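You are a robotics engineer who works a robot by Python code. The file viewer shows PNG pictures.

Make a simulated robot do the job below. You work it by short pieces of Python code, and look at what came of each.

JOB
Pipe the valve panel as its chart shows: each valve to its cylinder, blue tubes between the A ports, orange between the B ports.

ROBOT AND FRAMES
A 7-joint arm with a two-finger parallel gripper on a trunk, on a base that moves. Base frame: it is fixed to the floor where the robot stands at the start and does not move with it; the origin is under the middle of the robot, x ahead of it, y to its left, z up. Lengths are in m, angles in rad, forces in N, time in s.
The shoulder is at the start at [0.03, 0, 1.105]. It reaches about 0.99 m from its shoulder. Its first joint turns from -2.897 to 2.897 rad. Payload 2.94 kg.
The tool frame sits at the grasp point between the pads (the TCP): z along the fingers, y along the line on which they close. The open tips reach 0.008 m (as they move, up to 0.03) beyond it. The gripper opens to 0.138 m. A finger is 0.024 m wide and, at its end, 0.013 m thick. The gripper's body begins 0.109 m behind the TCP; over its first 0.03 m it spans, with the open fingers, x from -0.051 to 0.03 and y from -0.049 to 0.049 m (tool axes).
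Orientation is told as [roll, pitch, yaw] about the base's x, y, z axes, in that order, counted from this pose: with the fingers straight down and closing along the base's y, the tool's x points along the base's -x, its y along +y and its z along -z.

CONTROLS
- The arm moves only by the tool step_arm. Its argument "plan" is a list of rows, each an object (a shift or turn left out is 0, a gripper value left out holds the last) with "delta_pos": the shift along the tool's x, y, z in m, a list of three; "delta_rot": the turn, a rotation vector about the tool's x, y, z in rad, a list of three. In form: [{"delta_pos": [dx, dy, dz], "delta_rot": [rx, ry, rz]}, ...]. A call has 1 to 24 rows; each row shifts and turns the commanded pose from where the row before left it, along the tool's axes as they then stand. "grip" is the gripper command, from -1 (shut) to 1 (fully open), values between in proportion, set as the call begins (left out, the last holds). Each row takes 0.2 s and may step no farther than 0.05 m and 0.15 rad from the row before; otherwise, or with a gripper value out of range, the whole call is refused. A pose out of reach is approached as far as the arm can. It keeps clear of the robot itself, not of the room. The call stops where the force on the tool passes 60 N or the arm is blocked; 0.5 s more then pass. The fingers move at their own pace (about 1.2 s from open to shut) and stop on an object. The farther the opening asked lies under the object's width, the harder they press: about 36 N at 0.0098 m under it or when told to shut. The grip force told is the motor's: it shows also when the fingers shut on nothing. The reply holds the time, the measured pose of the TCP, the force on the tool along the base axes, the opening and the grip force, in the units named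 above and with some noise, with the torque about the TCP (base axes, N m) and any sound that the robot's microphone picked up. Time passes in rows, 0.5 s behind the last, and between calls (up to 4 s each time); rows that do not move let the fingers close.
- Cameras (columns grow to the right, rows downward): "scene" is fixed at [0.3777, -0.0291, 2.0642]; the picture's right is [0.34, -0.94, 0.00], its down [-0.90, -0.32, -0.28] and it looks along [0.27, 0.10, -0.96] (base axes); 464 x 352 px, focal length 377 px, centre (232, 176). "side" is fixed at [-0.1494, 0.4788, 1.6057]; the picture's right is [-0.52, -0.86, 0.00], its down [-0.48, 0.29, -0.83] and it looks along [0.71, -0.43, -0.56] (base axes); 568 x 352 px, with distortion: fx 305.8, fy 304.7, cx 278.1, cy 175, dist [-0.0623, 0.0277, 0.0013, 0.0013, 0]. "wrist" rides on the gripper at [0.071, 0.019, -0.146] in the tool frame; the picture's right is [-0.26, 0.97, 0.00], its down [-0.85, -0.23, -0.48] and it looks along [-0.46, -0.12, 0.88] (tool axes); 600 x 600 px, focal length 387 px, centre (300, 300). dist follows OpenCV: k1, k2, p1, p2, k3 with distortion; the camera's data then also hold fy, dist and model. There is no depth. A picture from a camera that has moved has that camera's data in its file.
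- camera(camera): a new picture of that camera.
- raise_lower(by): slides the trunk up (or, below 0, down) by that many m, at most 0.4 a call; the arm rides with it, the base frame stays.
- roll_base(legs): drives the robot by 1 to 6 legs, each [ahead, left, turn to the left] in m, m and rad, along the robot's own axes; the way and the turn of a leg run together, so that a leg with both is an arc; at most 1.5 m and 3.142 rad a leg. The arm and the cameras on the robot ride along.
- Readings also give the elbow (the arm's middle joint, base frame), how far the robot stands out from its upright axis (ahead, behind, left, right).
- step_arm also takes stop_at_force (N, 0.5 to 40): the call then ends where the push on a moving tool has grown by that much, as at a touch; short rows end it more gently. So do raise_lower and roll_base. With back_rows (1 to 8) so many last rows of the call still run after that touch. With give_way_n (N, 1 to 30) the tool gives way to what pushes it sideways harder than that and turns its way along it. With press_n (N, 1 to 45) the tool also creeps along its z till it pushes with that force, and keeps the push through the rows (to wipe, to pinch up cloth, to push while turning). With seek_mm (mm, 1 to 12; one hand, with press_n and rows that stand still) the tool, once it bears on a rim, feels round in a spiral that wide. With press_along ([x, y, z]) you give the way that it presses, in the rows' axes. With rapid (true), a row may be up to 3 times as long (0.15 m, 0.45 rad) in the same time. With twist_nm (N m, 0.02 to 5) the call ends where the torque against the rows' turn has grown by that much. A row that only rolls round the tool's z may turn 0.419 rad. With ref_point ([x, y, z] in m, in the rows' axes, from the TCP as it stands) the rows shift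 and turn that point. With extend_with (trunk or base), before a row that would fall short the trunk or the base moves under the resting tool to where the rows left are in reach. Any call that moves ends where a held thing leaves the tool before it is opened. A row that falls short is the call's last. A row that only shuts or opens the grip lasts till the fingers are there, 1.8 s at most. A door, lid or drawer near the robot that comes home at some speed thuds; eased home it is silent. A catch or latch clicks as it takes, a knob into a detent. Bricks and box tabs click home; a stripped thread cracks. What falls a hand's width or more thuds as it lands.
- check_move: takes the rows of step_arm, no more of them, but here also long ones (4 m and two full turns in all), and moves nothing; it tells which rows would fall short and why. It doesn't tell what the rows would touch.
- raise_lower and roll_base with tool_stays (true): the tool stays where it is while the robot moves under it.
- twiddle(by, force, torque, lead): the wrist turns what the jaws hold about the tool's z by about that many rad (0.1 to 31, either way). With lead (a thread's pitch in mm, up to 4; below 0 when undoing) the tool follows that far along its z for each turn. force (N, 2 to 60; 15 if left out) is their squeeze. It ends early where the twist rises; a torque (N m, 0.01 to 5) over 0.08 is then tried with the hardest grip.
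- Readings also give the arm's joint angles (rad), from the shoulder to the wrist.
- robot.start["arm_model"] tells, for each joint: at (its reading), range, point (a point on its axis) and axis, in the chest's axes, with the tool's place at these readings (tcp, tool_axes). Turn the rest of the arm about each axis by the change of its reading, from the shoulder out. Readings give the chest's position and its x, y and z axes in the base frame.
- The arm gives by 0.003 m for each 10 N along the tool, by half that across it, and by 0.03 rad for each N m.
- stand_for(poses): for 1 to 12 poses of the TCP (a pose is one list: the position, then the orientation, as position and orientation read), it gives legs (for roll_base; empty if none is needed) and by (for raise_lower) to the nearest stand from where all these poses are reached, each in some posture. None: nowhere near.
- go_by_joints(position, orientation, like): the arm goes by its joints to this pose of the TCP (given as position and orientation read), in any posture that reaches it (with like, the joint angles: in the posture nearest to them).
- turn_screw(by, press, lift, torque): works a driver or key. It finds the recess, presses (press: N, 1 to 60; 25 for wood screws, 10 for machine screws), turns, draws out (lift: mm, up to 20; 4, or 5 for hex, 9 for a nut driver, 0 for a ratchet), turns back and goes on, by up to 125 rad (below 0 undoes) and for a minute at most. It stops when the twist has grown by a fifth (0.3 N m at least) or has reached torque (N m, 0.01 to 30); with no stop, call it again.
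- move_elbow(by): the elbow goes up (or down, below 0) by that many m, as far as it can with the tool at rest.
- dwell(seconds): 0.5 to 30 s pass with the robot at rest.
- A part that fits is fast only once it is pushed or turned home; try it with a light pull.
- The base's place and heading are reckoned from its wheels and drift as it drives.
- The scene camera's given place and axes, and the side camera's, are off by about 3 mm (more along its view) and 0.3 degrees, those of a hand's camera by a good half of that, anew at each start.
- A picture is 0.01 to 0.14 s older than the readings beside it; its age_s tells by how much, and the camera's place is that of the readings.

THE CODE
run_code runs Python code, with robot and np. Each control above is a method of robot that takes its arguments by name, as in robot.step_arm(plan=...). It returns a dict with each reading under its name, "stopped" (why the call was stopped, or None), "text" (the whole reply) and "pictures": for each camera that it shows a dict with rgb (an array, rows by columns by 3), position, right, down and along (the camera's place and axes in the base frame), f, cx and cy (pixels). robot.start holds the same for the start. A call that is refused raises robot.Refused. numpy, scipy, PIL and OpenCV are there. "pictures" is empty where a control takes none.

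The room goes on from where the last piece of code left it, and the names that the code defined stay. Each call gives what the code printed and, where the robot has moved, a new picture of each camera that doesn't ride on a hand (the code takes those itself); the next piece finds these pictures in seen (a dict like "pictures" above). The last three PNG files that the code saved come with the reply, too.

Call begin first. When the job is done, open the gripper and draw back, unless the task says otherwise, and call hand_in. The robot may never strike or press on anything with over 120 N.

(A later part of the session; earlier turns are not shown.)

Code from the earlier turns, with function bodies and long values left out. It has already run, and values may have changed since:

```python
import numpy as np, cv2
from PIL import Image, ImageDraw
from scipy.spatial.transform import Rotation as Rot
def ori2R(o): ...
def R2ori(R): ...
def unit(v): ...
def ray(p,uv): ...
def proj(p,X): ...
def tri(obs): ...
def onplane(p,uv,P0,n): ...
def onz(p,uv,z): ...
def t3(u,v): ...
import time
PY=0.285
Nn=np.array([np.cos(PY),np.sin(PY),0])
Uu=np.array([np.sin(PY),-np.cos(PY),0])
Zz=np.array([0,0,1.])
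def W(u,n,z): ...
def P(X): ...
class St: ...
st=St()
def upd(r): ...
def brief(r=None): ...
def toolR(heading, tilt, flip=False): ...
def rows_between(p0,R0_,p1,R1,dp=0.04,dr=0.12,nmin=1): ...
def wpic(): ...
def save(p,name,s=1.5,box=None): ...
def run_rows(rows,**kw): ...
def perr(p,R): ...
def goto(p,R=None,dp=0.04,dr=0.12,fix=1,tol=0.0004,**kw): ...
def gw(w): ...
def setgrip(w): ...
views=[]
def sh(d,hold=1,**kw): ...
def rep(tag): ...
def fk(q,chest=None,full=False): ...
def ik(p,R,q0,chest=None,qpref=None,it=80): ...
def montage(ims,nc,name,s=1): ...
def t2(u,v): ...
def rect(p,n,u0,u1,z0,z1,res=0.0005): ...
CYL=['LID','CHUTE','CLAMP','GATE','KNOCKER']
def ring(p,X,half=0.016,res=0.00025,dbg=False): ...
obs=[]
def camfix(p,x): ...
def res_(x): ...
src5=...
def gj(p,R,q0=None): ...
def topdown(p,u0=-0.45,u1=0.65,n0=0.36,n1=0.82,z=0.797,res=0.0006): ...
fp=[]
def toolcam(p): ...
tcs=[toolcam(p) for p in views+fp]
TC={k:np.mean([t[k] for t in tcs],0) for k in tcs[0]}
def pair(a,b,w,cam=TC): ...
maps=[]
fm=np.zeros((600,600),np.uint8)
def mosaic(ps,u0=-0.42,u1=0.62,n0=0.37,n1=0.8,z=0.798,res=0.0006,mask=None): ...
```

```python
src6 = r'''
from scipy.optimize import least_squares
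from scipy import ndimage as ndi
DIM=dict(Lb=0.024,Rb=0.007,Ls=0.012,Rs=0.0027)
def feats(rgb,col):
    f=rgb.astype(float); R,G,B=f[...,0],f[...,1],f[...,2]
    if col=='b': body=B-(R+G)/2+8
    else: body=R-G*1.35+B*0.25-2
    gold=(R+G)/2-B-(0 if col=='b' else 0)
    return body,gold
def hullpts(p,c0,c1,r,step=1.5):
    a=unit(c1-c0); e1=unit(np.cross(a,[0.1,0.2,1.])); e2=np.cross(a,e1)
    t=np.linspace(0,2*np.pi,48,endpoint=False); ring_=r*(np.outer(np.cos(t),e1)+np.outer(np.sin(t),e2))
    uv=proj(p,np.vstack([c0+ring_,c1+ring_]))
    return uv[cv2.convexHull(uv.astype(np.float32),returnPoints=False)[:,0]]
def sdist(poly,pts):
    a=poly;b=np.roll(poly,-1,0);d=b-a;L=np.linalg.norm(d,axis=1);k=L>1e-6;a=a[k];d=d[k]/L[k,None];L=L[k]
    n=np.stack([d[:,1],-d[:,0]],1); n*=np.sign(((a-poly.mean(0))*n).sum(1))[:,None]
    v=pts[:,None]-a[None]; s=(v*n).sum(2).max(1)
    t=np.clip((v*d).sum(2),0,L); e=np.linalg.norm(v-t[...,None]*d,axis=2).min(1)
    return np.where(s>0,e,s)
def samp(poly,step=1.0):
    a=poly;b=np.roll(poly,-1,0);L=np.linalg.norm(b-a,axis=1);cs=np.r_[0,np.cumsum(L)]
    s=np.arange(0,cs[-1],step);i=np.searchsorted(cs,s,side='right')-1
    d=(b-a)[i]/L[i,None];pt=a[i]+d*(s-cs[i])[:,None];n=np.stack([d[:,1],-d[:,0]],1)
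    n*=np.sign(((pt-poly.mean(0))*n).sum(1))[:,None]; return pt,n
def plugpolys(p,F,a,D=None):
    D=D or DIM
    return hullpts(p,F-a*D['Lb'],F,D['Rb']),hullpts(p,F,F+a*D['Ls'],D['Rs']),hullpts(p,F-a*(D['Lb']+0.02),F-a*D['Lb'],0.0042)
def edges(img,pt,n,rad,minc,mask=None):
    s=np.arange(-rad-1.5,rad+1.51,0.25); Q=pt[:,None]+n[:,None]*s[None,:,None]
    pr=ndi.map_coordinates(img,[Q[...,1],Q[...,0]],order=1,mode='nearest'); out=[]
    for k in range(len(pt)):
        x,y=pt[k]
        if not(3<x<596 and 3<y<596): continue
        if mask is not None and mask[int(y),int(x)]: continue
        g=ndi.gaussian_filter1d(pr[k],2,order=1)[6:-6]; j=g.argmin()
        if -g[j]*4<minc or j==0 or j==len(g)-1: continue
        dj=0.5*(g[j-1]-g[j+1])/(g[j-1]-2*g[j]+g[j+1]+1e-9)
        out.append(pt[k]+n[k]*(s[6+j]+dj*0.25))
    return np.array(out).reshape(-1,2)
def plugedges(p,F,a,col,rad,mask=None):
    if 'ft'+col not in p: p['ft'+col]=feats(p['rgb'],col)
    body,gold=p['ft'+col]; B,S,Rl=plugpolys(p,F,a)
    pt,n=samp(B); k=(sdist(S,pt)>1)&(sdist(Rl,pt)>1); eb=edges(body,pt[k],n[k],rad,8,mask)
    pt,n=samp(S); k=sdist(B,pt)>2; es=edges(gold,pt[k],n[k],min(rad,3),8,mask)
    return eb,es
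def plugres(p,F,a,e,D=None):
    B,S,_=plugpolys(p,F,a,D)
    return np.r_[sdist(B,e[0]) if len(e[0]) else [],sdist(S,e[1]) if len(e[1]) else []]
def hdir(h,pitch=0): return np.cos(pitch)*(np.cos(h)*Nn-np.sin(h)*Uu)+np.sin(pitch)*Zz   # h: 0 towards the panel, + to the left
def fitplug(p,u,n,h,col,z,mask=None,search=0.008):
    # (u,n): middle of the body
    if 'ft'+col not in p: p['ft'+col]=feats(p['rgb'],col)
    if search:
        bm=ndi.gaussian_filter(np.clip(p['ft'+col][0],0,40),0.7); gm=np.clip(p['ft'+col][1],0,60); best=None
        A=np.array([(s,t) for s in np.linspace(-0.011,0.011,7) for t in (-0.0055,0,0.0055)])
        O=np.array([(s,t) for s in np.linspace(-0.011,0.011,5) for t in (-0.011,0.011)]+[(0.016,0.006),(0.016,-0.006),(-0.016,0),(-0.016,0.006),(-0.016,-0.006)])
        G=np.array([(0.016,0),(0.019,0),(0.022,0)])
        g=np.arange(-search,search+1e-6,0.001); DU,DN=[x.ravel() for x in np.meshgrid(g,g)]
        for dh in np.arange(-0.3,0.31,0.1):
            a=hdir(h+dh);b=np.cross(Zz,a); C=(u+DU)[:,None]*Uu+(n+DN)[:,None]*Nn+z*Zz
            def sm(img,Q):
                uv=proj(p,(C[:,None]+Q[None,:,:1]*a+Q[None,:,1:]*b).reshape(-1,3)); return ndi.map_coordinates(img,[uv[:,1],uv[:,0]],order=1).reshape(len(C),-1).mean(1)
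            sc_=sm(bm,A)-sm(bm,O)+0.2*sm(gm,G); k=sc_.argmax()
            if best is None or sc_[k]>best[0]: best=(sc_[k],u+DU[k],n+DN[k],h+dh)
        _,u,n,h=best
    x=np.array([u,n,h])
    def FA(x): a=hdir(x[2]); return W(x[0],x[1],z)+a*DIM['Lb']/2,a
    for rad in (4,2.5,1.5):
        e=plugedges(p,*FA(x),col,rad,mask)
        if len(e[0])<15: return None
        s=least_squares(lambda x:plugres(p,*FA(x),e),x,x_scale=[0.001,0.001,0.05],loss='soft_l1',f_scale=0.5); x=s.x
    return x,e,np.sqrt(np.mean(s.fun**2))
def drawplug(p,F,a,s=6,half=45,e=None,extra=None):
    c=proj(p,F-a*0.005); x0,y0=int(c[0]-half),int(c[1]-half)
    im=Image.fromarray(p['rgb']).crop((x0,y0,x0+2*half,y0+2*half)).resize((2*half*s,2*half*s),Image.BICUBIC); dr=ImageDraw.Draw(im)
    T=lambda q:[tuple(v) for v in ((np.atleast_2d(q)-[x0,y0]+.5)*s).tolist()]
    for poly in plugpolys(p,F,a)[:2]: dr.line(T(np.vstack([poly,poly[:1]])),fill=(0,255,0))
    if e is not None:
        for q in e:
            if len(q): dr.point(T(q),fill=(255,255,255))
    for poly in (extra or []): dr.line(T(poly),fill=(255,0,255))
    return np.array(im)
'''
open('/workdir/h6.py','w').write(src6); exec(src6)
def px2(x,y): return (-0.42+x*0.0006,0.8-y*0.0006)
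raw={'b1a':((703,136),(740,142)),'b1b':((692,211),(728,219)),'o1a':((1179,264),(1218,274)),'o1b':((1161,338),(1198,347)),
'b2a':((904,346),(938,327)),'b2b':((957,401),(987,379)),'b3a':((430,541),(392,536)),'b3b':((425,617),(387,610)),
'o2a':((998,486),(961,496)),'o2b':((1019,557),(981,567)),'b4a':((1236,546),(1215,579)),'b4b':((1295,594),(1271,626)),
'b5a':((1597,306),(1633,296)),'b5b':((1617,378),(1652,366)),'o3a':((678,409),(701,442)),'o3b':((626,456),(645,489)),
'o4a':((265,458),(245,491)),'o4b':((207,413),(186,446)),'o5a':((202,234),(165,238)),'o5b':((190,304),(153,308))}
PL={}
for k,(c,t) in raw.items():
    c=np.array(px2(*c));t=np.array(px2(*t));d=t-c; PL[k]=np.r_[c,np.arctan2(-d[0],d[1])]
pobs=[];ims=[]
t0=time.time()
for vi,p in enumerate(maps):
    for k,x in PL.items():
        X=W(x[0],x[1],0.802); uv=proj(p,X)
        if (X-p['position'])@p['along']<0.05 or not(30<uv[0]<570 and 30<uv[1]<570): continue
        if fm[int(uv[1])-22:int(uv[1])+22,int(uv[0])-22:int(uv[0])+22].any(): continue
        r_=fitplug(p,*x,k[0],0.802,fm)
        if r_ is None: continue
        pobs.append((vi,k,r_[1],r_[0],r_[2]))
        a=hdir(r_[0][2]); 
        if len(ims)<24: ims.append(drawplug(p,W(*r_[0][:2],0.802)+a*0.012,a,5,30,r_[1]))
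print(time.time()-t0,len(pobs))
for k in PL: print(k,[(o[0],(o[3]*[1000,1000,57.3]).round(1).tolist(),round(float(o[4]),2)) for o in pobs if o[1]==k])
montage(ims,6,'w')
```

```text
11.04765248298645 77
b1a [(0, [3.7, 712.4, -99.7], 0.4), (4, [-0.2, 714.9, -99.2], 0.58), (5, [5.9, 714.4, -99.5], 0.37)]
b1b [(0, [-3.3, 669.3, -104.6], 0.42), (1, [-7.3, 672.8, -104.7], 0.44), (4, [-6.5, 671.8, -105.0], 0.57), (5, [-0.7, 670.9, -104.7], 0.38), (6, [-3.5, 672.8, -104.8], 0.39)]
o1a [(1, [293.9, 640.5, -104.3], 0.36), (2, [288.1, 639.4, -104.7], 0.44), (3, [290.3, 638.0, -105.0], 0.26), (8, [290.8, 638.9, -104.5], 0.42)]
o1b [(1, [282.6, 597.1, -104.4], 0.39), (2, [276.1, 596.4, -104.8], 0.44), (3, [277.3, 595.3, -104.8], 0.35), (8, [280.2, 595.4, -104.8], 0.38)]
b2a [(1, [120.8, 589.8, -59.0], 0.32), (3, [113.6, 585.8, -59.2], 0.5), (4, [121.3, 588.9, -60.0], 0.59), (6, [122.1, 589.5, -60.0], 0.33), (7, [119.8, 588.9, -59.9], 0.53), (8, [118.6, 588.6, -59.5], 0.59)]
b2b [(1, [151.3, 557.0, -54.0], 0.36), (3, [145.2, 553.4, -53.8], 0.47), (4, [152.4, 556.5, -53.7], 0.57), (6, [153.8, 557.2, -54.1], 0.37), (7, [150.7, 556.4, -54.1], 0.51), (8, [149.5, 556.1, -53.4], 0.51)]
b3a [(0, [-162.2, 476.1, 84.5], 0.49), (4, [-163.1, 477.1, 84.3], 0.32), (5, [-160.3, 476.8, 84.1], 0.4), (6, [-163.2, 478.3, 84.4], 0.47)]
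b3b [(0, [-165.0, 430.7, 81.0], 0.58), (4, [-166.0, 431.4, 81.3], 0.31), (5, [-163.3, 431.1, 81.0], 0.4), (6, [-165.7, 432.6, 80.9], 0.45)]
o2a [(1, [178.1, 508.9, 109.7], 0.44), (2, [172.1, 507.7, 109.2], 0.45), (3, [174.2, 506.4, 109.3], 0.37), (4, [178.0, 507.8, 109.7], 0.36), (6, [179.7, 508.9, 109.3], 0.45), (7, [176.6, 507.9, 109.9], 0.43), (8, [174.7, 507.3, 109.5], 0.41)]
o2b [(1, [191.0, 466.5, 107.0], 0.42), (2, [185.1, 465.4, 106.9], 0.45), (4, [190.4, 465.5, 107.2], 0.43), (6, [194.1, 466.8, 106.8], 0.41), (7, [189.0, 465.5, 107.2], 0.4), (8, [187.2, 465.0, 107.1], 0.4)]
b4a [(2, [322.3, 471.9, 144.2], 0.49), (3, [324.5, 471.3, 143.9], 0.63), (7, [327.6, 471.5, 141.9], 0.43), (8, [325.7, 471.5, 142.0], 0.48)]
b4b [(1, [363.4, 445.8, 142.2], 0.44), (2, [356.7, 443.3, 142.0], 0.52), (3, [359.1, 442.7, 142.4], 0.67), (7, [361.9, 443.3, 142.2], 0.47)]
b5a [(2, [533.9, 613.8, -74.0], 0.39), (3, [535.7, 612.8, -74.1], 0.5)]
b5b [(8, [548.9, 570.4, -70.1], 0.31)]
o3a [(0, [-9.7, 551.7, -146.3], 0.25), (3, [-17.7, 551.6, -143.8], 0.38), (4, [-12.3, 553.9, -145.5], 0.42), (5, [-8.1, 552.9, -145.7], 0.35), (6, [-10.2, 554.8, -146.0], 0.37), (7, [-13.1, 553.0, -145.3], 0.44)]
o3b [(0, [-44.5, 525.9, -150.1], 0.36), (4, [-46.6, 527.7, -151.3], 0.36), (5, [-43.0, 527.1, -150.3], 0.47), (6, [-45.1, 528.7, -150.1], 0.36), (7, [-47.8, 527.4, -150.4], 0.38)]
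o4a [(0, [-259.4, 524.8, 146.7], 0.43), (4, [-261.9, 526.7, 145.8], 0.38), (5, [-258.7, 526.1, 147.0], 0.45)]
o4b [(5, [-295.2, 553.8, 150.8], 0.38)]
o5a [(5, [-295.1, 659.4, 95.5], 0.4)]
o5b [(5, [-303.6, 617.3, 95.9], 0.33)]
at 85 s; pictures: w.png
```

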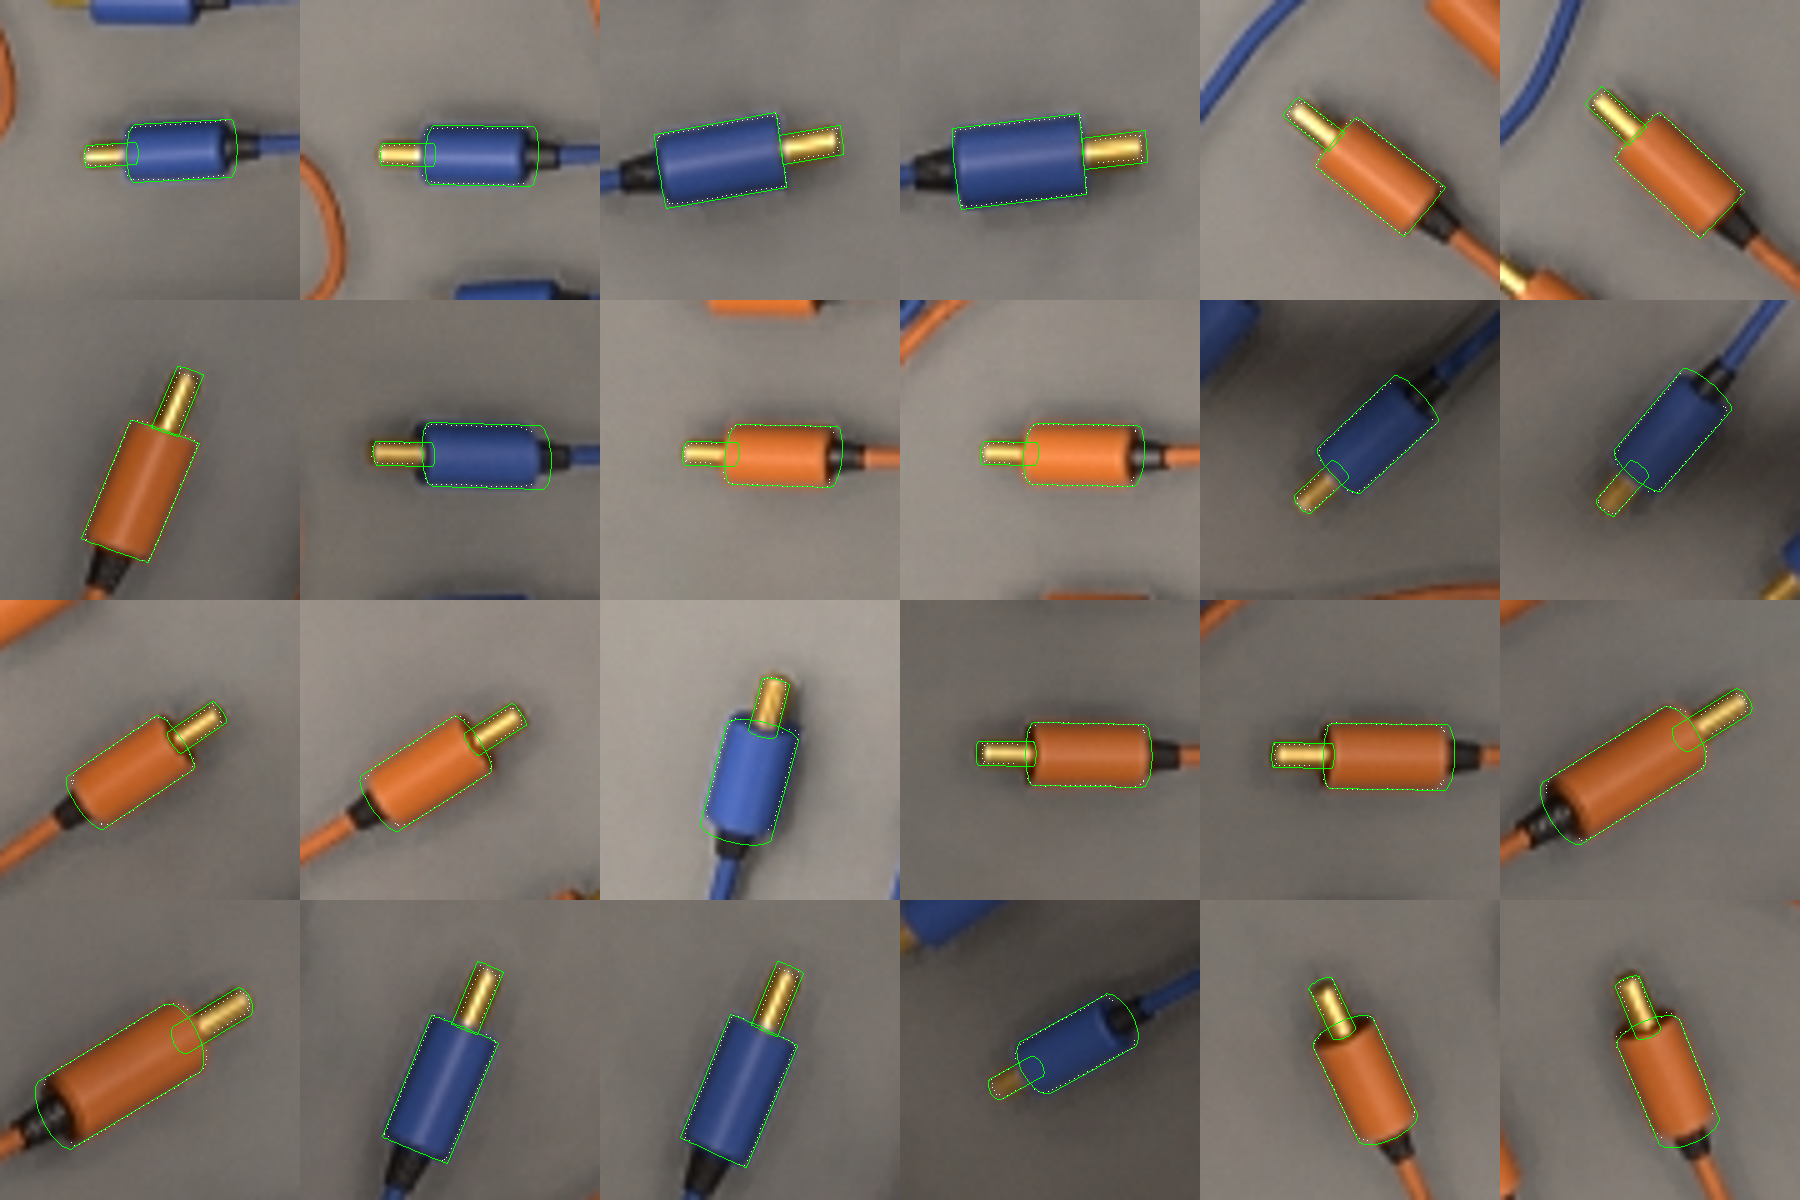

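```python
def viaTCP(p):
    q=dict(p);R=p['tR']
    q['position']=p['tp']+R@TC['position']
    for k in ('right','down','along'): q[k]=R@TC[k]
    return q
pk=[k for k in PL if sum(o[1]==k for o in pobs)>=2]
po=[(o[0],pk.index(o[1]),proj(maps[o[0]],W(o[3][0],o[3][1],0.802))) for o in pobs if o[1] in pk]
def grid(g):
    out={};c,s_=np.cos(g[2]),np.sin(g[2])
    f=lambda du,z:W(g[0]+du*c,g[1]+du*s_,z)
    for i in range(5):
        for s,d in (('A',-0.021),('B',0.021)): out[f'V{i+1}{s}']=f((i-2)*0.09+d,g[3])
        for s,d in (('A',-0.07),('B',0.01)): out[CYL[i]+s]=f((i-2)*0.15+d,g[4])
    return out
def mk(mode,perview=False):
    V=[viaTCP(p) if mode=='tcp' else p for p in views+maps]; nv=len(V); npk=len(pk)
    def f(x):
        vs=[camfix(p,x[:6]) for p in V]; pri=[]
        if perview:
            e=x[12+2*npk:].reshape(nv,6); vs=[camfix(p,d) for p,d in zip(vs,e)]; pri=(e/[.0007,.0007,.0007,.0012,.0012,.0012]*0.15).ravel()
        G=grid(x[6:11]); xy=x[12:12+2*npk].reshape(-1,2)
        return np.r_[np.concatenate([proj(vs[vi],G[k])-uv for vi,k,uv in obs]),np.concatenate([(proj(vs[len(views)+vi],W(*xy[j],x[11]))-uv)*(0.5 if perview else 1) for vi,j,uv in po]),x[:3]/0.002*0.15,x[3:6]/0.003*0.15,pri]
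    x0=np.r_[np.zeros(6),0.098,0.764,0,0.853,0.974,0.802,np.array([PL[k][:2] for k in pk]).ravel(),np.zeros(nv*6 if perview else 0)]
    s=least_squares(f,x0,x_scale=0.001); n1=2*len(obs);n2=n1+2*len(po)
    print(mode,perview,'cam',s.x[:6],'grid',s.x[6:11],'zplug',s.x[11],'rms',s.fun[:n1].std(),s.fun[n1:n2].std(),'cost',s.cost)
    cf=camfix(TC,s.x[:6]); print('  ',cf['position'],pair((139.9,291.6),(459.6,209.8),0.1379,cf),pair((163.1,336.2),(463.6,263.2),0.1379,cf))
    if perview: print('   pv std',s.x[12+2*npk:].reshape(nv,6).std(0))
    return s
sol={(m,pv):mk(m,pv) for m in ('cam','tcp') for pv in (False,True)}
```

```text
cam False cam [ 0.0013  0.0002  0.0035 -0.0006 -0.0034  0.0008] grid [ 0.0989  0.7655 -0.0026  0.8541  0.9741] zplug 0.806013297829332 rms 0.6227073725623904 0.6926631864509258 cost 78.57910624405673
   [ 0.0682  0.0209 -0.143 ] (array([ 0.0121, -0.0679,  0.0078]), array([0.0119, 0.07  , 0.0077])) (array([-0.0121, -0.0679,  0.0076]), array([-0.0117,  0.07  ,  0.0078]))
cam True cam [-0.      0.0014  0.0021  0.0007 -0.0003  0.0003] grid [ 0.0989  0.7648 -0.0008  0.8552  0.9752] zplug 0.8071577323237438 rms 0.04929828434588303 0.18258646503969464 cost 3.3667385720434604
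   [ 0.0682  0.0196 -0.1449] (array([ 0.0121, -0.0686,  0.0061]), array([0.012 , 0.0693, 0.0061])) (array([-0.012 , -0.0686,  0.0059]), array([-0.0116,  0.0693,  0.0062]))
   pv std [0.0004 0.0005 0.0005 0.0008 0.0008 0.0011]
tcp False cam [-0.0002  0.0021  0.0013  0.0007 -0.0001  0.0015] grid [ 0.0994  0.7642 -0.0037  0.856   0.976 ] zplug 0.8089262533161118 rms 0.6892827911950377 0.6764157892158577 cost 86.6710170939506
   [ 0.068   0.0193 -0.1459] (array([ 0.012 , -0.0688,  0.0051]), array([0.0118, 0.0691, 0.005 ])) (array([-0.0121, -0.0688,  0.0049]), array([-0.0118,  0.0691,  0.0051]))
tcp True cam [-0.0002  0.0017  0.0011  0.0001 -0.0001  0.0002] grid [ 0.0994  0.7638 -0.0015  0.8561  0.9761] zplug 0.8084695377530403 rms 0.049571786351159726 0.18058401004767471 cost 3.277052117315922
   [ 0.0684  0.0194 -0.1459] (array([ 0.0122, -0.0687,  0.0051]), array([0.0121, 0.0692, 0.005 ])) (array([-0.0119, -0.0688,  0.0049]), array([-0.0114,  0.0691,  0.0051]))
   pv std [0.0005 0.0004 0.0004 0.0007 0.0009 0.0012]
at 85 s; pictures: none, as the robot has not moved
```

```python
s=sol[('cam',True)]
CX=s.x[:6].copy(); PORT=grid(s.x[6:11]); ZP=0.807
CXT=sol[('tcp',True)].x[:6].copy()
TCC=camfix(TC,CX); TCC['position'][1]-=0.0003
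src7 = r'''
def wp():
    p=wpic(); q=camfix(p,CX)
    # best guess of the true tool pose, from the camera's place
    C=np.stack([q['right'],q['down'],q['along']],1); Ct=np.stack([TCC['right'],TCC['down'],TCC['along']],1)
    q['cR']=C@np.linalg.inv(Ct); q['cp']=q['position']-q['cR']@TCC['position']; q['w']=st.last['grip_width']
    return q
HP=np.array([(x,y,z) for x in (-0.051,0.03) for y in (-0.052,0.052) for z in (-0.109,-0.185)]+[(x,y,z) for x in (0.05,0.11) for y in (-0.005,0.05) for z in (-0.13,-0.195)]+[(0.05*np.cos(t),0.05*np.sin(t),z) for t in np.arange(8)*np.pi/4 for z in (-0.2,-0.32)]+[(x,y,z) for x in (-0.014,0.014) for y in (-0.038,0.038) for z in (-0.04,)])
def clear(p,R):
    Q=P(p+HP@R.T); lim=np.where(Q[:,2]<1.02,0.763,np.where(Q[:,2]<1.055,0.793,0.805))
    return dict(panel=round(float((lim-Q[:,1]).min()),3),wall=round(float(0.60-Q[:,0].max()),3),fence=round(float(Q[:,0].min()+0.42),3),table=round(float(Q[:,2].min()-0.8),3))
def pathclear(p1,R1,p0=None,R0_=None):
    p0=st.p if p0 is None else p0; R0_=st.R if R0_ is None else R0_
    rv=Rot.from_matrix(R0_.T@R1).as_rotvec()
    cs=[clear(p0+(p1-p0)*t,R0_@Rot.from_rotvec(rv*t).as_matrix()) for t in np.linspace(0,1,15)]
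    return {k:min(c[k] for c in cs) for k in cs[0]}
def mv(p,R=None,minc=0.008,**kw):
    R=st.R.copy() if R is None else R
    c=pathclear(p,R)
    if min(c.values())<minc: raise Exception('clearance %s'%c)
    rows=rows_between(st.p,st.R,p,R)
    t=robot.check_move(plan=rows[:24])['text']
    if 'every row' not in t: raise Exception(t)
    kw.setdefault('fix',0)
    r=goto(p,R,**kw)
    if r['stopped'] and 'stop_at_force' not in kw: raise Exception('stopped '+str(r['stopped']))
    return r
TH=0.42
def mF(r=None):
    r=r or st.last
    return P(np.array(r.get('mean force',r['ft_force'])))
'''
open('/workdir/h7.py','w').write(src7); exec(src7)
setgrip(0.014)
R=toolR(PY+np.radians(-104),TH)
corner=np.array([0.012,0,0.028])
mv(W(0.35,0.635,0.92)-R@corner,R); brief()
mv(W(0.35,0.635,0.812)-R@corner,R,dp=0.02); brief(); print(clear(st.p,st.R))
r=upd(robot.step_arm(plan=[{'delta_pos':(st.R.T@np.array([0,0,-0.001])).tolist()}]*20,stop_at_force=3)); print(r['text'])
r=upd(robot.dwell(seconds=1)); brief(); p=wp()
print('corner z',(st.p+st.R@corner)[2],(p['cp']+p['cR']@corner)[2], mF())
save(p,'w',2)
```

```text
t 88.6 P [0.3494 0.6342 0.9471] ori [0.0, -0.422, -1.527] F [-0.5  0.7 -0.1] w 0.014 gf 0.1 q [-0.112, 1.073, -0.469, 0.812, -0.009, 1.237, 1.419] stop None ["joints allow a turn about the tool's z of: [1.745, -4.712]"]
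t 90.3 P [0.3493 0.6394 0.8456] ori [0.005, -0.423, -1.536] F [-0.2 -0.7  0.4] w 0.0144 gf 0.0 q [-0.108, 1.22, -0.457, 0.822, 0.009, 1.093, 1.482] stop None ["joints allow a turn about the tool's z of: [1.745, -4.712]"]
{'panel': 0.031, 'wall': 0.236, 'fence': 0.593, 'table': 0.076}
time: 94.5
position: [0.7091, -0.1565, 0.8308]
orientation: [0.003, -0.423, -1.535]
ft_force: [-0.1, 0.1, 0.8]
ft_torque: [0.01, -0.02, -0.04]
grip_width: 0.014
grasp_force: 0.0
joint angles: [-0.11, 1.236, -0.456, 0.834, 0.009, 1.068, 1.489]
elbow: [0.38, 0.0224, 1.1957]
joints allow a turn about the tool's z of: [1.745, -4.712]
trunk travel left (down, up): [-0.324, 0.129]
robot x, y, heading: [-0.0029, -0.0003, -0.003]
stands out: [0.756, 0.283, 0.283, 0.283]
chest position: [-0.0003, -0.0007, 1.1049]
chest axes: [[1.0, 0.0, 0.0], [0.0, 1.0, 0.0], [0.0, 0.0, 1.0]]
stopped in row 18: the force on the tool changed by as much as was asked; the commanded pose now lies on the row's line, as far along as the tool got
t 95.5 P [0.3496 0.6365 0.8308] ori [0.003, -0.423, -1.535] F [-0.9  0.2 -0.4] w 0.014 gf 0.1 q [-0.11, 1.236, -0.456, 0.834, 0.009, 1.068, 1.489] stop None ['mean force: [0.05, -0.34, 0.34]']
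corner z 0.8003420168713128 0.7997036724667326 [ 0.3403 -0.0476  0.34  ]
at 96 s; pictures: scene, side, w.png
```

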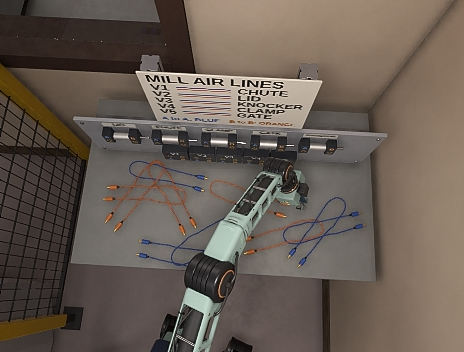

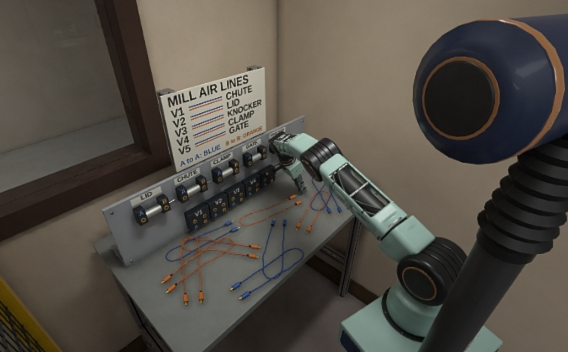

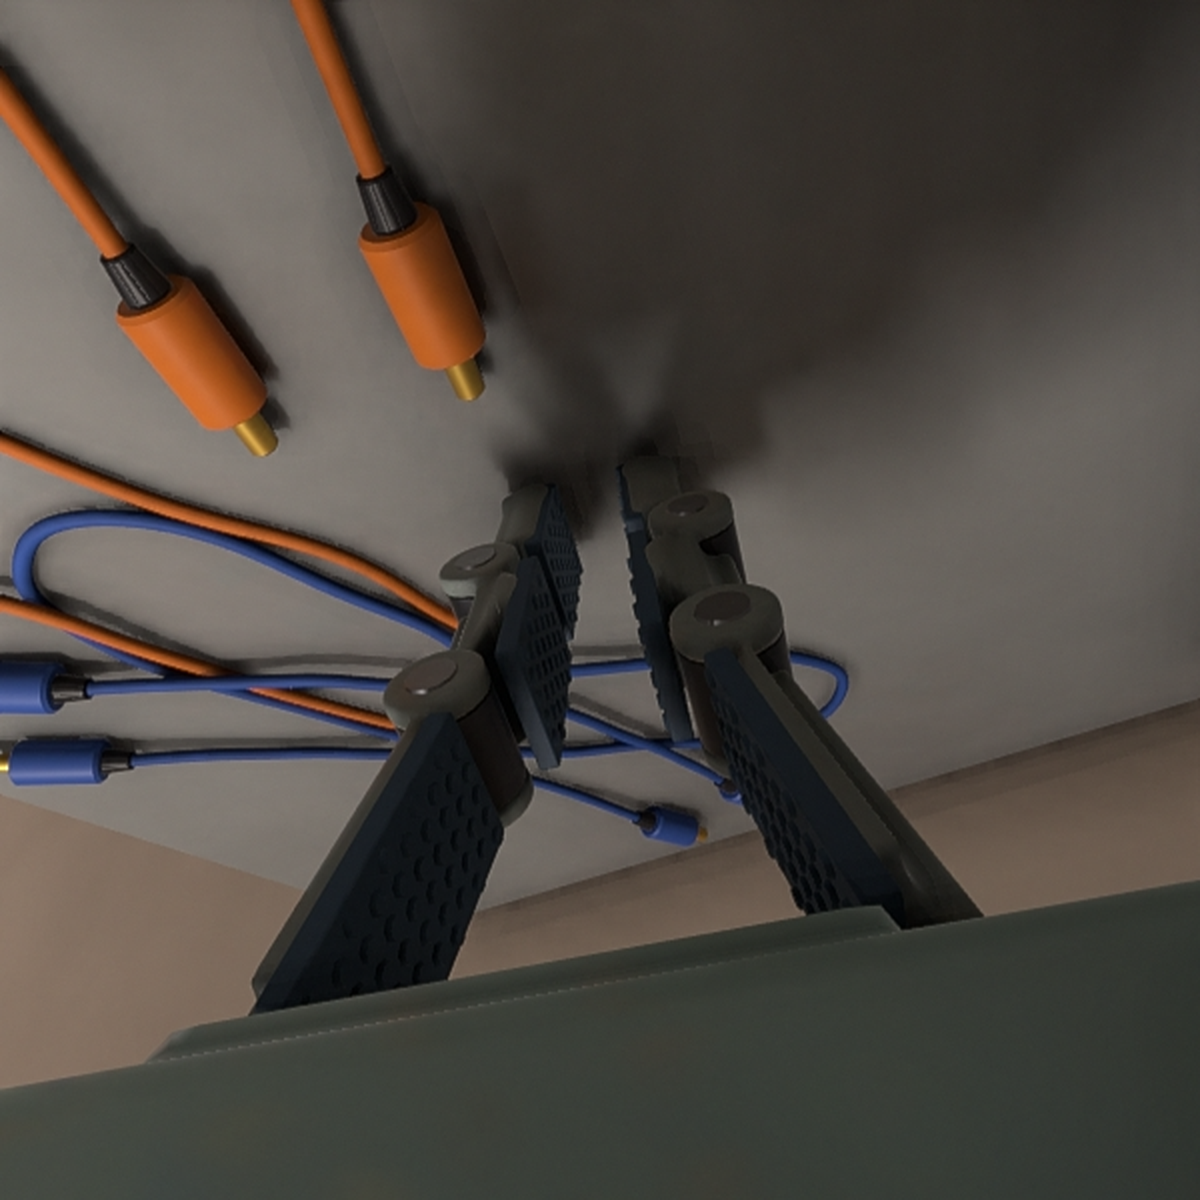

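```python
for i in range(3):
    sh([0,0,-0.001],3); p=wp(); print('corner z',(st.p+st.R@corner)[2].round(4),(p['cp']+p['cR']@corner)[2].round(4), mF(),st.last['grip_width'])
sh([0,0,0.03]); setgrip(0.032); brief()
def grasp_pose(x,c=0.001,d=0.0235,th=None):
    th=TH if th is None else th
    a=hdir(x[2]); R=toolR(PY+x[2],th)
    F=W(x[0],x[1],ZP)+a*DIM['Lb']/2
    C=F-a*d; C[2]=0.8+c
    return C-R@corner,R
x=np.array([0.290,0.639,np.radians(-104.5)])
gp,gR=grasp_pose(x)
mv(gp+Zz*0.035,gR); upd(robot.dwell(seconds=0.5)); brief()
p=wp(); r_=fitplug(p,*x,'o',ZP); print(r_[0],np.degrees(r_[0][2]),r_[2]); a=hdir(r_[0][2])
save(drawplug(p,W(*r_[0][:2],ZP)+a*0.012,a,6,70,r_[1]),'w',1)
```

```text
corner z 0.8005 0.8006 [ 0.0364 -0.3024  3.14  ] 0.014
corner z 0.8004 0.7985 [-0.3493  0.5504  4.25  ] 0.014
corner z 0.8004 0.7986 [-0.1607  0.4118  4.42  ] 0.014
t 99.6 P [0.3479 0.6375 0.8582] ori [0.004, -0.42, -1.534] F [ 0.3 -0.5 -0.2] w 0.0324 gf 0.2 q [-0.113, 1.192, -0.459, 0.84, 0.005, 1.101, 1.475] stop None ['mean force: [-0.04, 0.2, -0.12]', "joints allow a turn about the tool's z of: [1.745, -4.712]"]
t 101.2 P [0.2806 0.6401 0.8669] ori [-0.005, -0.423, -1.539] F [ 0.4 -0.9 -0.7] w 0.0319 gf 0.1 q [-0.241, 1.124, -0.471, 0.963, -0.002, 1.101, 1.564] stop None ['mean force: [-0.14, 0.29, -0.4]']
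[ 0.2881  0.6379 -1.826 ] -104.62397866753956 0.4747611896409146
at 101 s; pictures: scene, side, w.png
```

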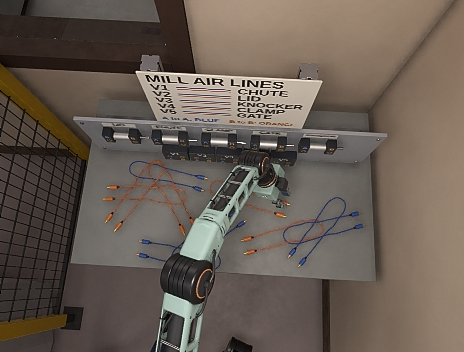

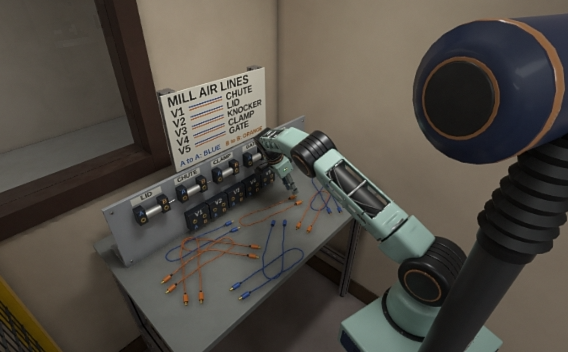

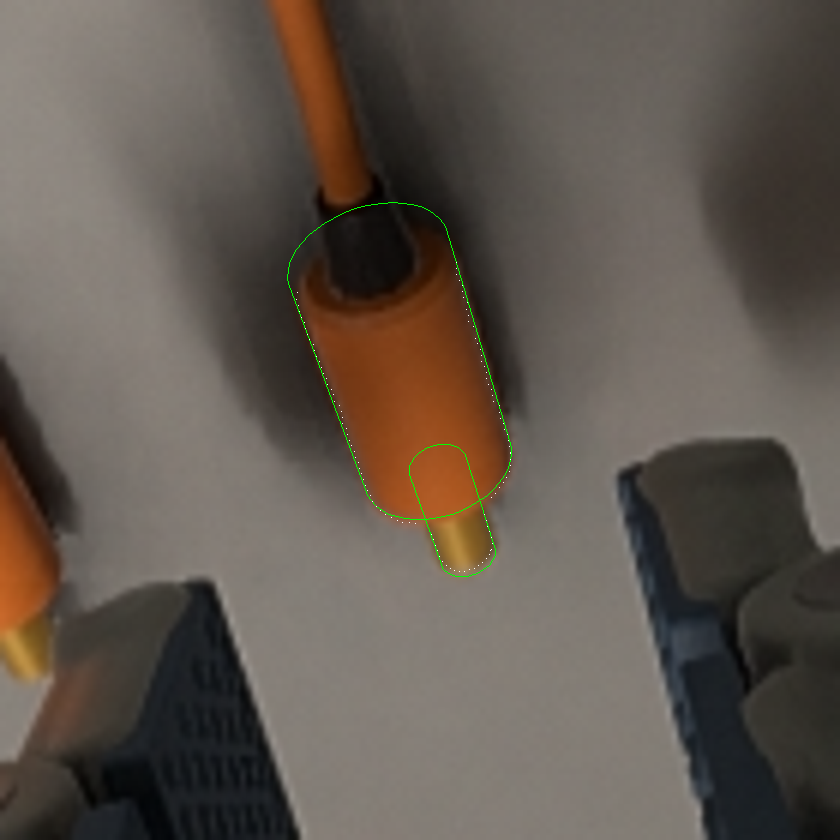

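```python
def fdim(d):
    D=dict(zip(('Lb','Rb','Ls','Rs'),d)); out=[]
    for vi,k,e,x_,_ in pobs[::2]:
        a=hdir(x_[2]); F=W(x_[0],x_[1],0.802)+a*D['Lb']/2; sc_=(np.linalg.norm(F-maps[vi]['position'])-0.005)/np.linalg.norm(F-maps[vi]['position'])
        out.append(plugres(maps[vi],F,a,e,D))
    return np.concatenate(out)
sd_=least_squares(fdim,[0.024,0.007,0.012,0.0027],x_scale=0.001,loss='soft_l1',f_scale=0.5); print(sd_.x*0.987)
x=r_[0]; gp,gR=grasp_pose(x)
mv(gp+Zz*0.004,gR,dp=0.015); upd(robot.dwell(seconds=0.5)); brief(); print(P(perr(gp,gR)[0]))
p=wp(); r_=fitplug(p,*x,'o',ZP,search=0); print(r_[0],np.degrees(r_[0][2]),r_[2]); a=hdir(r_[0][2])
save(drawplug(p,W(*r_[0][:2],ZP)+a*0.012,a,6,70,r_[1]),'w',1)
```

```text
[0.0239 0.0067 0.0112 0.0022]
t 102.7 P [0.2756 0.641  0.8337] ori [0.003, -0.421, -1.543] F [-0.9 -1.5 -0.4] w 0.0319 gf 0.1 q [-0.25, 1.168, -0.466, 0.977, 0.007, 1.045, 1.592] stop None ['mean force: [-0.23, 0.05, 0.05]']
[ 0.0009 -0.0001 -0.0022]
[ 0.2893  0.6392 -1.8314] -104.92947083004783 0.4692169214916711
at 103 s; pictures: scene, side, w.png
```

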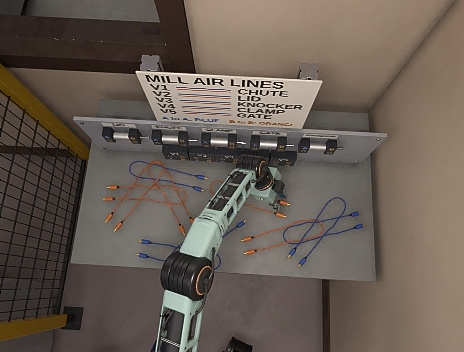

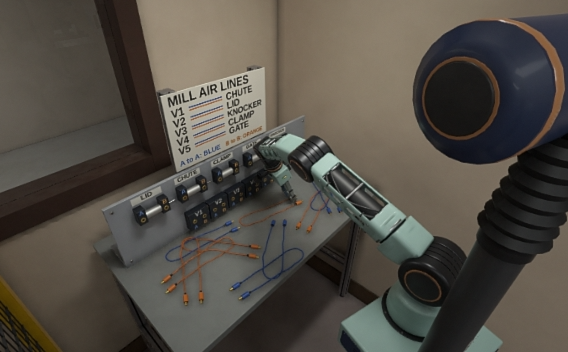

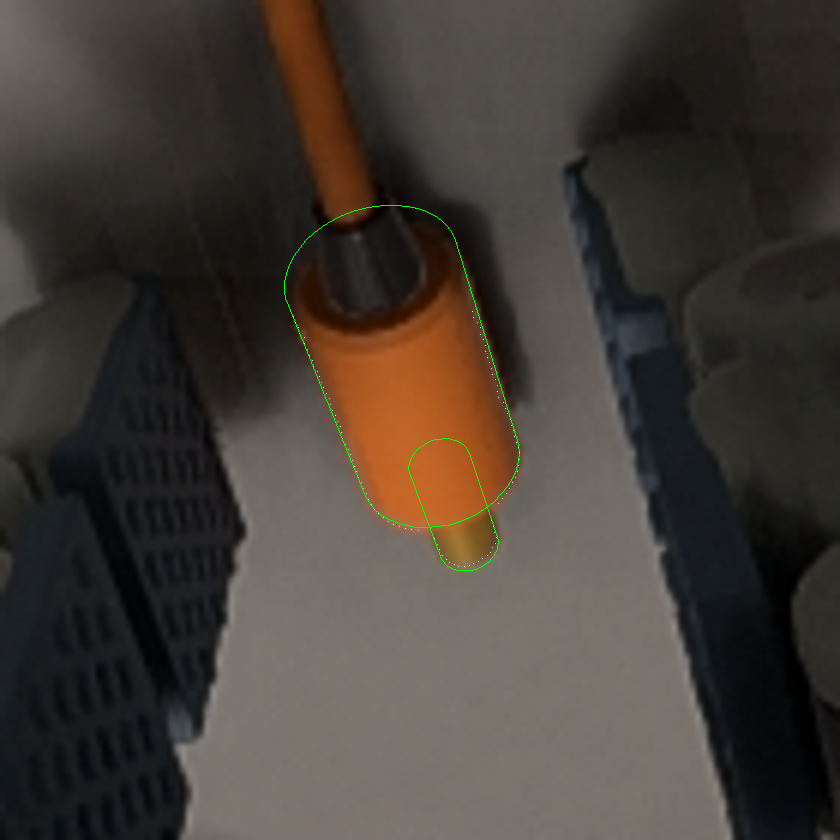

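```python
DIM.update(Rb=0.0068,Ls=0.0114,Rs=0.0025)
def cz(): return (st.p+st.R@corner)[2]
sh([0,0,-0.002],2); print(cz(),mF())
p0_=wp(); r0=fitplug(p0_,*r_[0],'o',ZP,search=0); a=hdir(r0[0][2]); F=W(*r0[0][:2],ZP)+a*0.012
print('in tool',p0_['cR'].T@(F-p0_['cp']),p0_['cR'].T@a)
r=setgrip(0); brief(); r=upd(robot.dwell(seconds=0.5)); brief(); print(cz())
p1_=wp()
sh([0,0,0.03],2); brief(); p2_=wp()
montage([np.array(Image.fromarray(q['rgb']).crop((250,200,370,340)).resize((600,700),Image.BICUBIC)) for q in (p0_,p1_,p2_)],3,'w')
```

```text
0.8015409746873572 [-0.3743  0.1097 -0.11  ]
in tool [-0.0149 -0.0002  0.0338] [-0.9128 -0.005   0.4086]
t 104.4 P [0.2753 0.6402 0.8319] ori [0.003, -0.421, -1.543] F [ 0.  -0.6  0.7] w 0.0127 gf 35.6 q [-0.25, 1.171, -0.466, 0.976, 0.007, 1.042, 1.593] stop None ['mean force: [0.05, 0.04, -0.19]', "joints allow a turn about the tool's z of: [1.571, -5.061]"]
t 104.9 P [0.2753 0.6401 0.8319] ori [0.003, -0.421, -1.543] F [-0.  -0.4  1.1] w 0.0127 gf 35.7 q [-0.25, 1.171, -0.466, 0.976, 0.007, 1.042, 1.593] stop None ['mean force: [-0.23, -0.31, -0.39]']
0.8014409746873572
t 106.0 P [0.2779 0.6419 0.8619] ori [0.003, -0.421, -1.543] F [ 0.1 -0.3 -0.2] w 0.0127 gf 35.9 q [-0.25, 1.126, -0.471, 0.976, 0.002, 1.084, 1.574] stop None ['mean force: [-0.31, 0.19, 0.24]', "joints allow a turn about the tool's z of: [1.745, -4.887]"]
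at 106 s; pictures: scene, side, w.png
```

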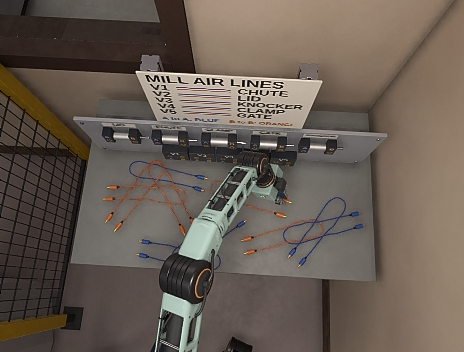

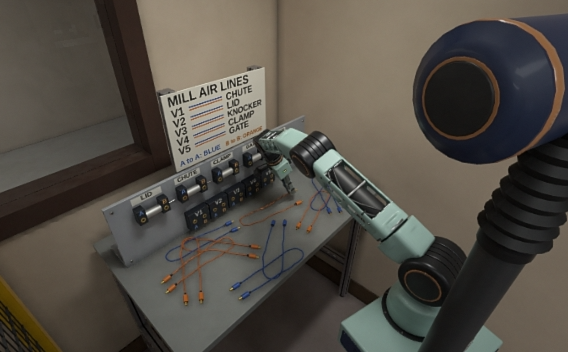

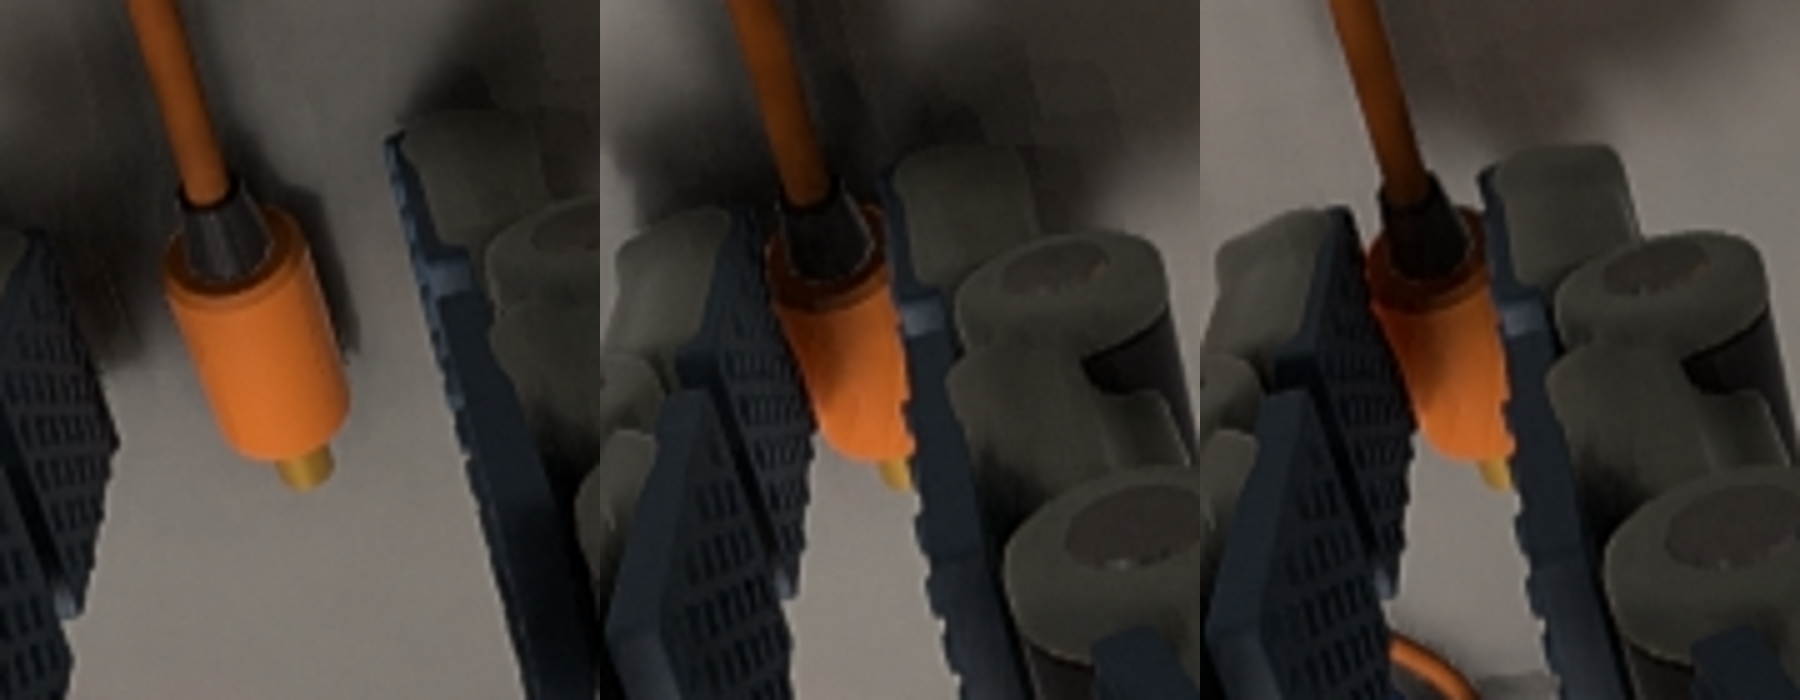

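```python
PH=-0.0008  # panel's facing, relative to my panel frame
src8 = r'''
def vpanel(p,names=None):
    # where the panel is, as seen from this picture: camera pose refined on the visible rings
    o=[]
    for k,X in PORT.items():
        if k in USED: continue
        r_=ring(p,X)
        if r_ and r_[3]<0.0004 and abs(r_[2]-0.0083)<0.0004: o.append((k,r_[0]))
    if not o: return p,[],0
    f=lambda x:np.r_[np.concatenate([(proj(camfix(p,x),PORT[k])-uv)/0.15 for k,uv in o]),x[:3]/0.001,x[3:]/0.002]
    s=least_squares(f,np.zeros(6),x_scale=0.001,loss='soft_l1')
    q=camfix(p,s.x); C=np.stack([q['right'],q['down'],q['along']],1); Ct=np.stack([TCC['right'],TCC['down'],TCC['along']],1)
    q['cR']=C@np.linalg.inv(Ct); q['cp']=q['position']-q['cR']@TCC['position']
    return q,[k for k,_ in o],np.sqrt(np.mean(s.fun[:2*len(o)]**2))*0.15
def portpose(k,gap):
    # tool pose with the held plug's tip that far in front of the port's face
    a=G['a']; th=np.arctan2(a[2],-a[0]); R=toolR(PY+PH,th)
    return PORT[k]-Nn*gap-R@(G['F']+a*0.012),R
def circ(p,X,r):
    t=np.linspace(0,2*np.pi,40); return proj(p,X+r*(np.outer(np.cos(t),Uu)+np.outer(np.sin(t),Zz)))
'''
open('/workdir/h8.py','w').write(src8); exec(src8)
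USED=set()
G=dict(F=np.array([-0.0149,0,0.0338]),a=unit([-0.9128,0,0.4086]))
tp,tR=portpose('V5B',0.06)
mv(st.p+Zz*0.04-Nn*0.02,st.R)
mv(tp+Zz*0.02,tR); brief()
tp,tR=portpose('V5B',0.012); mv(tp,tR,dp=0.02); upd(robot.dwell(seconds=0.5)); brief(); print(clear(st.p,st.R))
p=wp(); q,ks,rms=vpanel(p); print(ks,rms)
tip=G['F']+G['a']*0.012
for nm,(pp,RR) in (('tcp',(st.p,st.R)),('cam',(p['cp'],p['cR'])),('vis',(q['cp'],q['cR']))): print(nm,(P(pp+RR@tip-PORT['V5B'])*1000).round(1),P(RR@G['a']))
save(p,'w',2)
save(drawplug(q,q['cp']+q['cR']@G['F'],q['cR']@G['a'],8,55,extra=[circ(q,PORT['V5B'],0.0083)]),'w2',1)
```

```text
t 110.6 P [0.2991 0.6668 0.901 ] ori [0.003, -0.429, 0.289] F [-0.4  0.1 -0.4] w 0.0131 gf 36.5 q [0.471, 0.888, 0.421, 1.319, -0.178, 0.611, -0.421] stop None ["joints allow a turn about the tool's z of: [4.014, -3.142]"]
t 112.4 P [0.3019 0.7137 0.8804] ori [-0.001, -0.417, 0.284] F [ 0.8 -0.2  0.2] w 0.0131 gf 35.8 q [0.375, 1.035, 0.382, 1.073, -0.197, 0.7, -0.391] stop None ['mean force: [-0.07, 0.33, -0.21]']
{'panel': 0.047, 'wall': 0.246, 'fence': 0.67, 'table': 0.111}
['V4A', 'V4B', 'V5A'] 0.02049673445314819
tcp [  2.1 -11.6   0.3] [ 0.0014  1.     -0.0039]
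cam [  0.7 -10.7  -0.9] [ 0.0002  0.9999 -0.0043]
vis [  0.8 -10.7  -0.1] [ 0.0002  0.9999 -0.0039]
at 112 s; pictures: scene, side, w.png, w2.png
```

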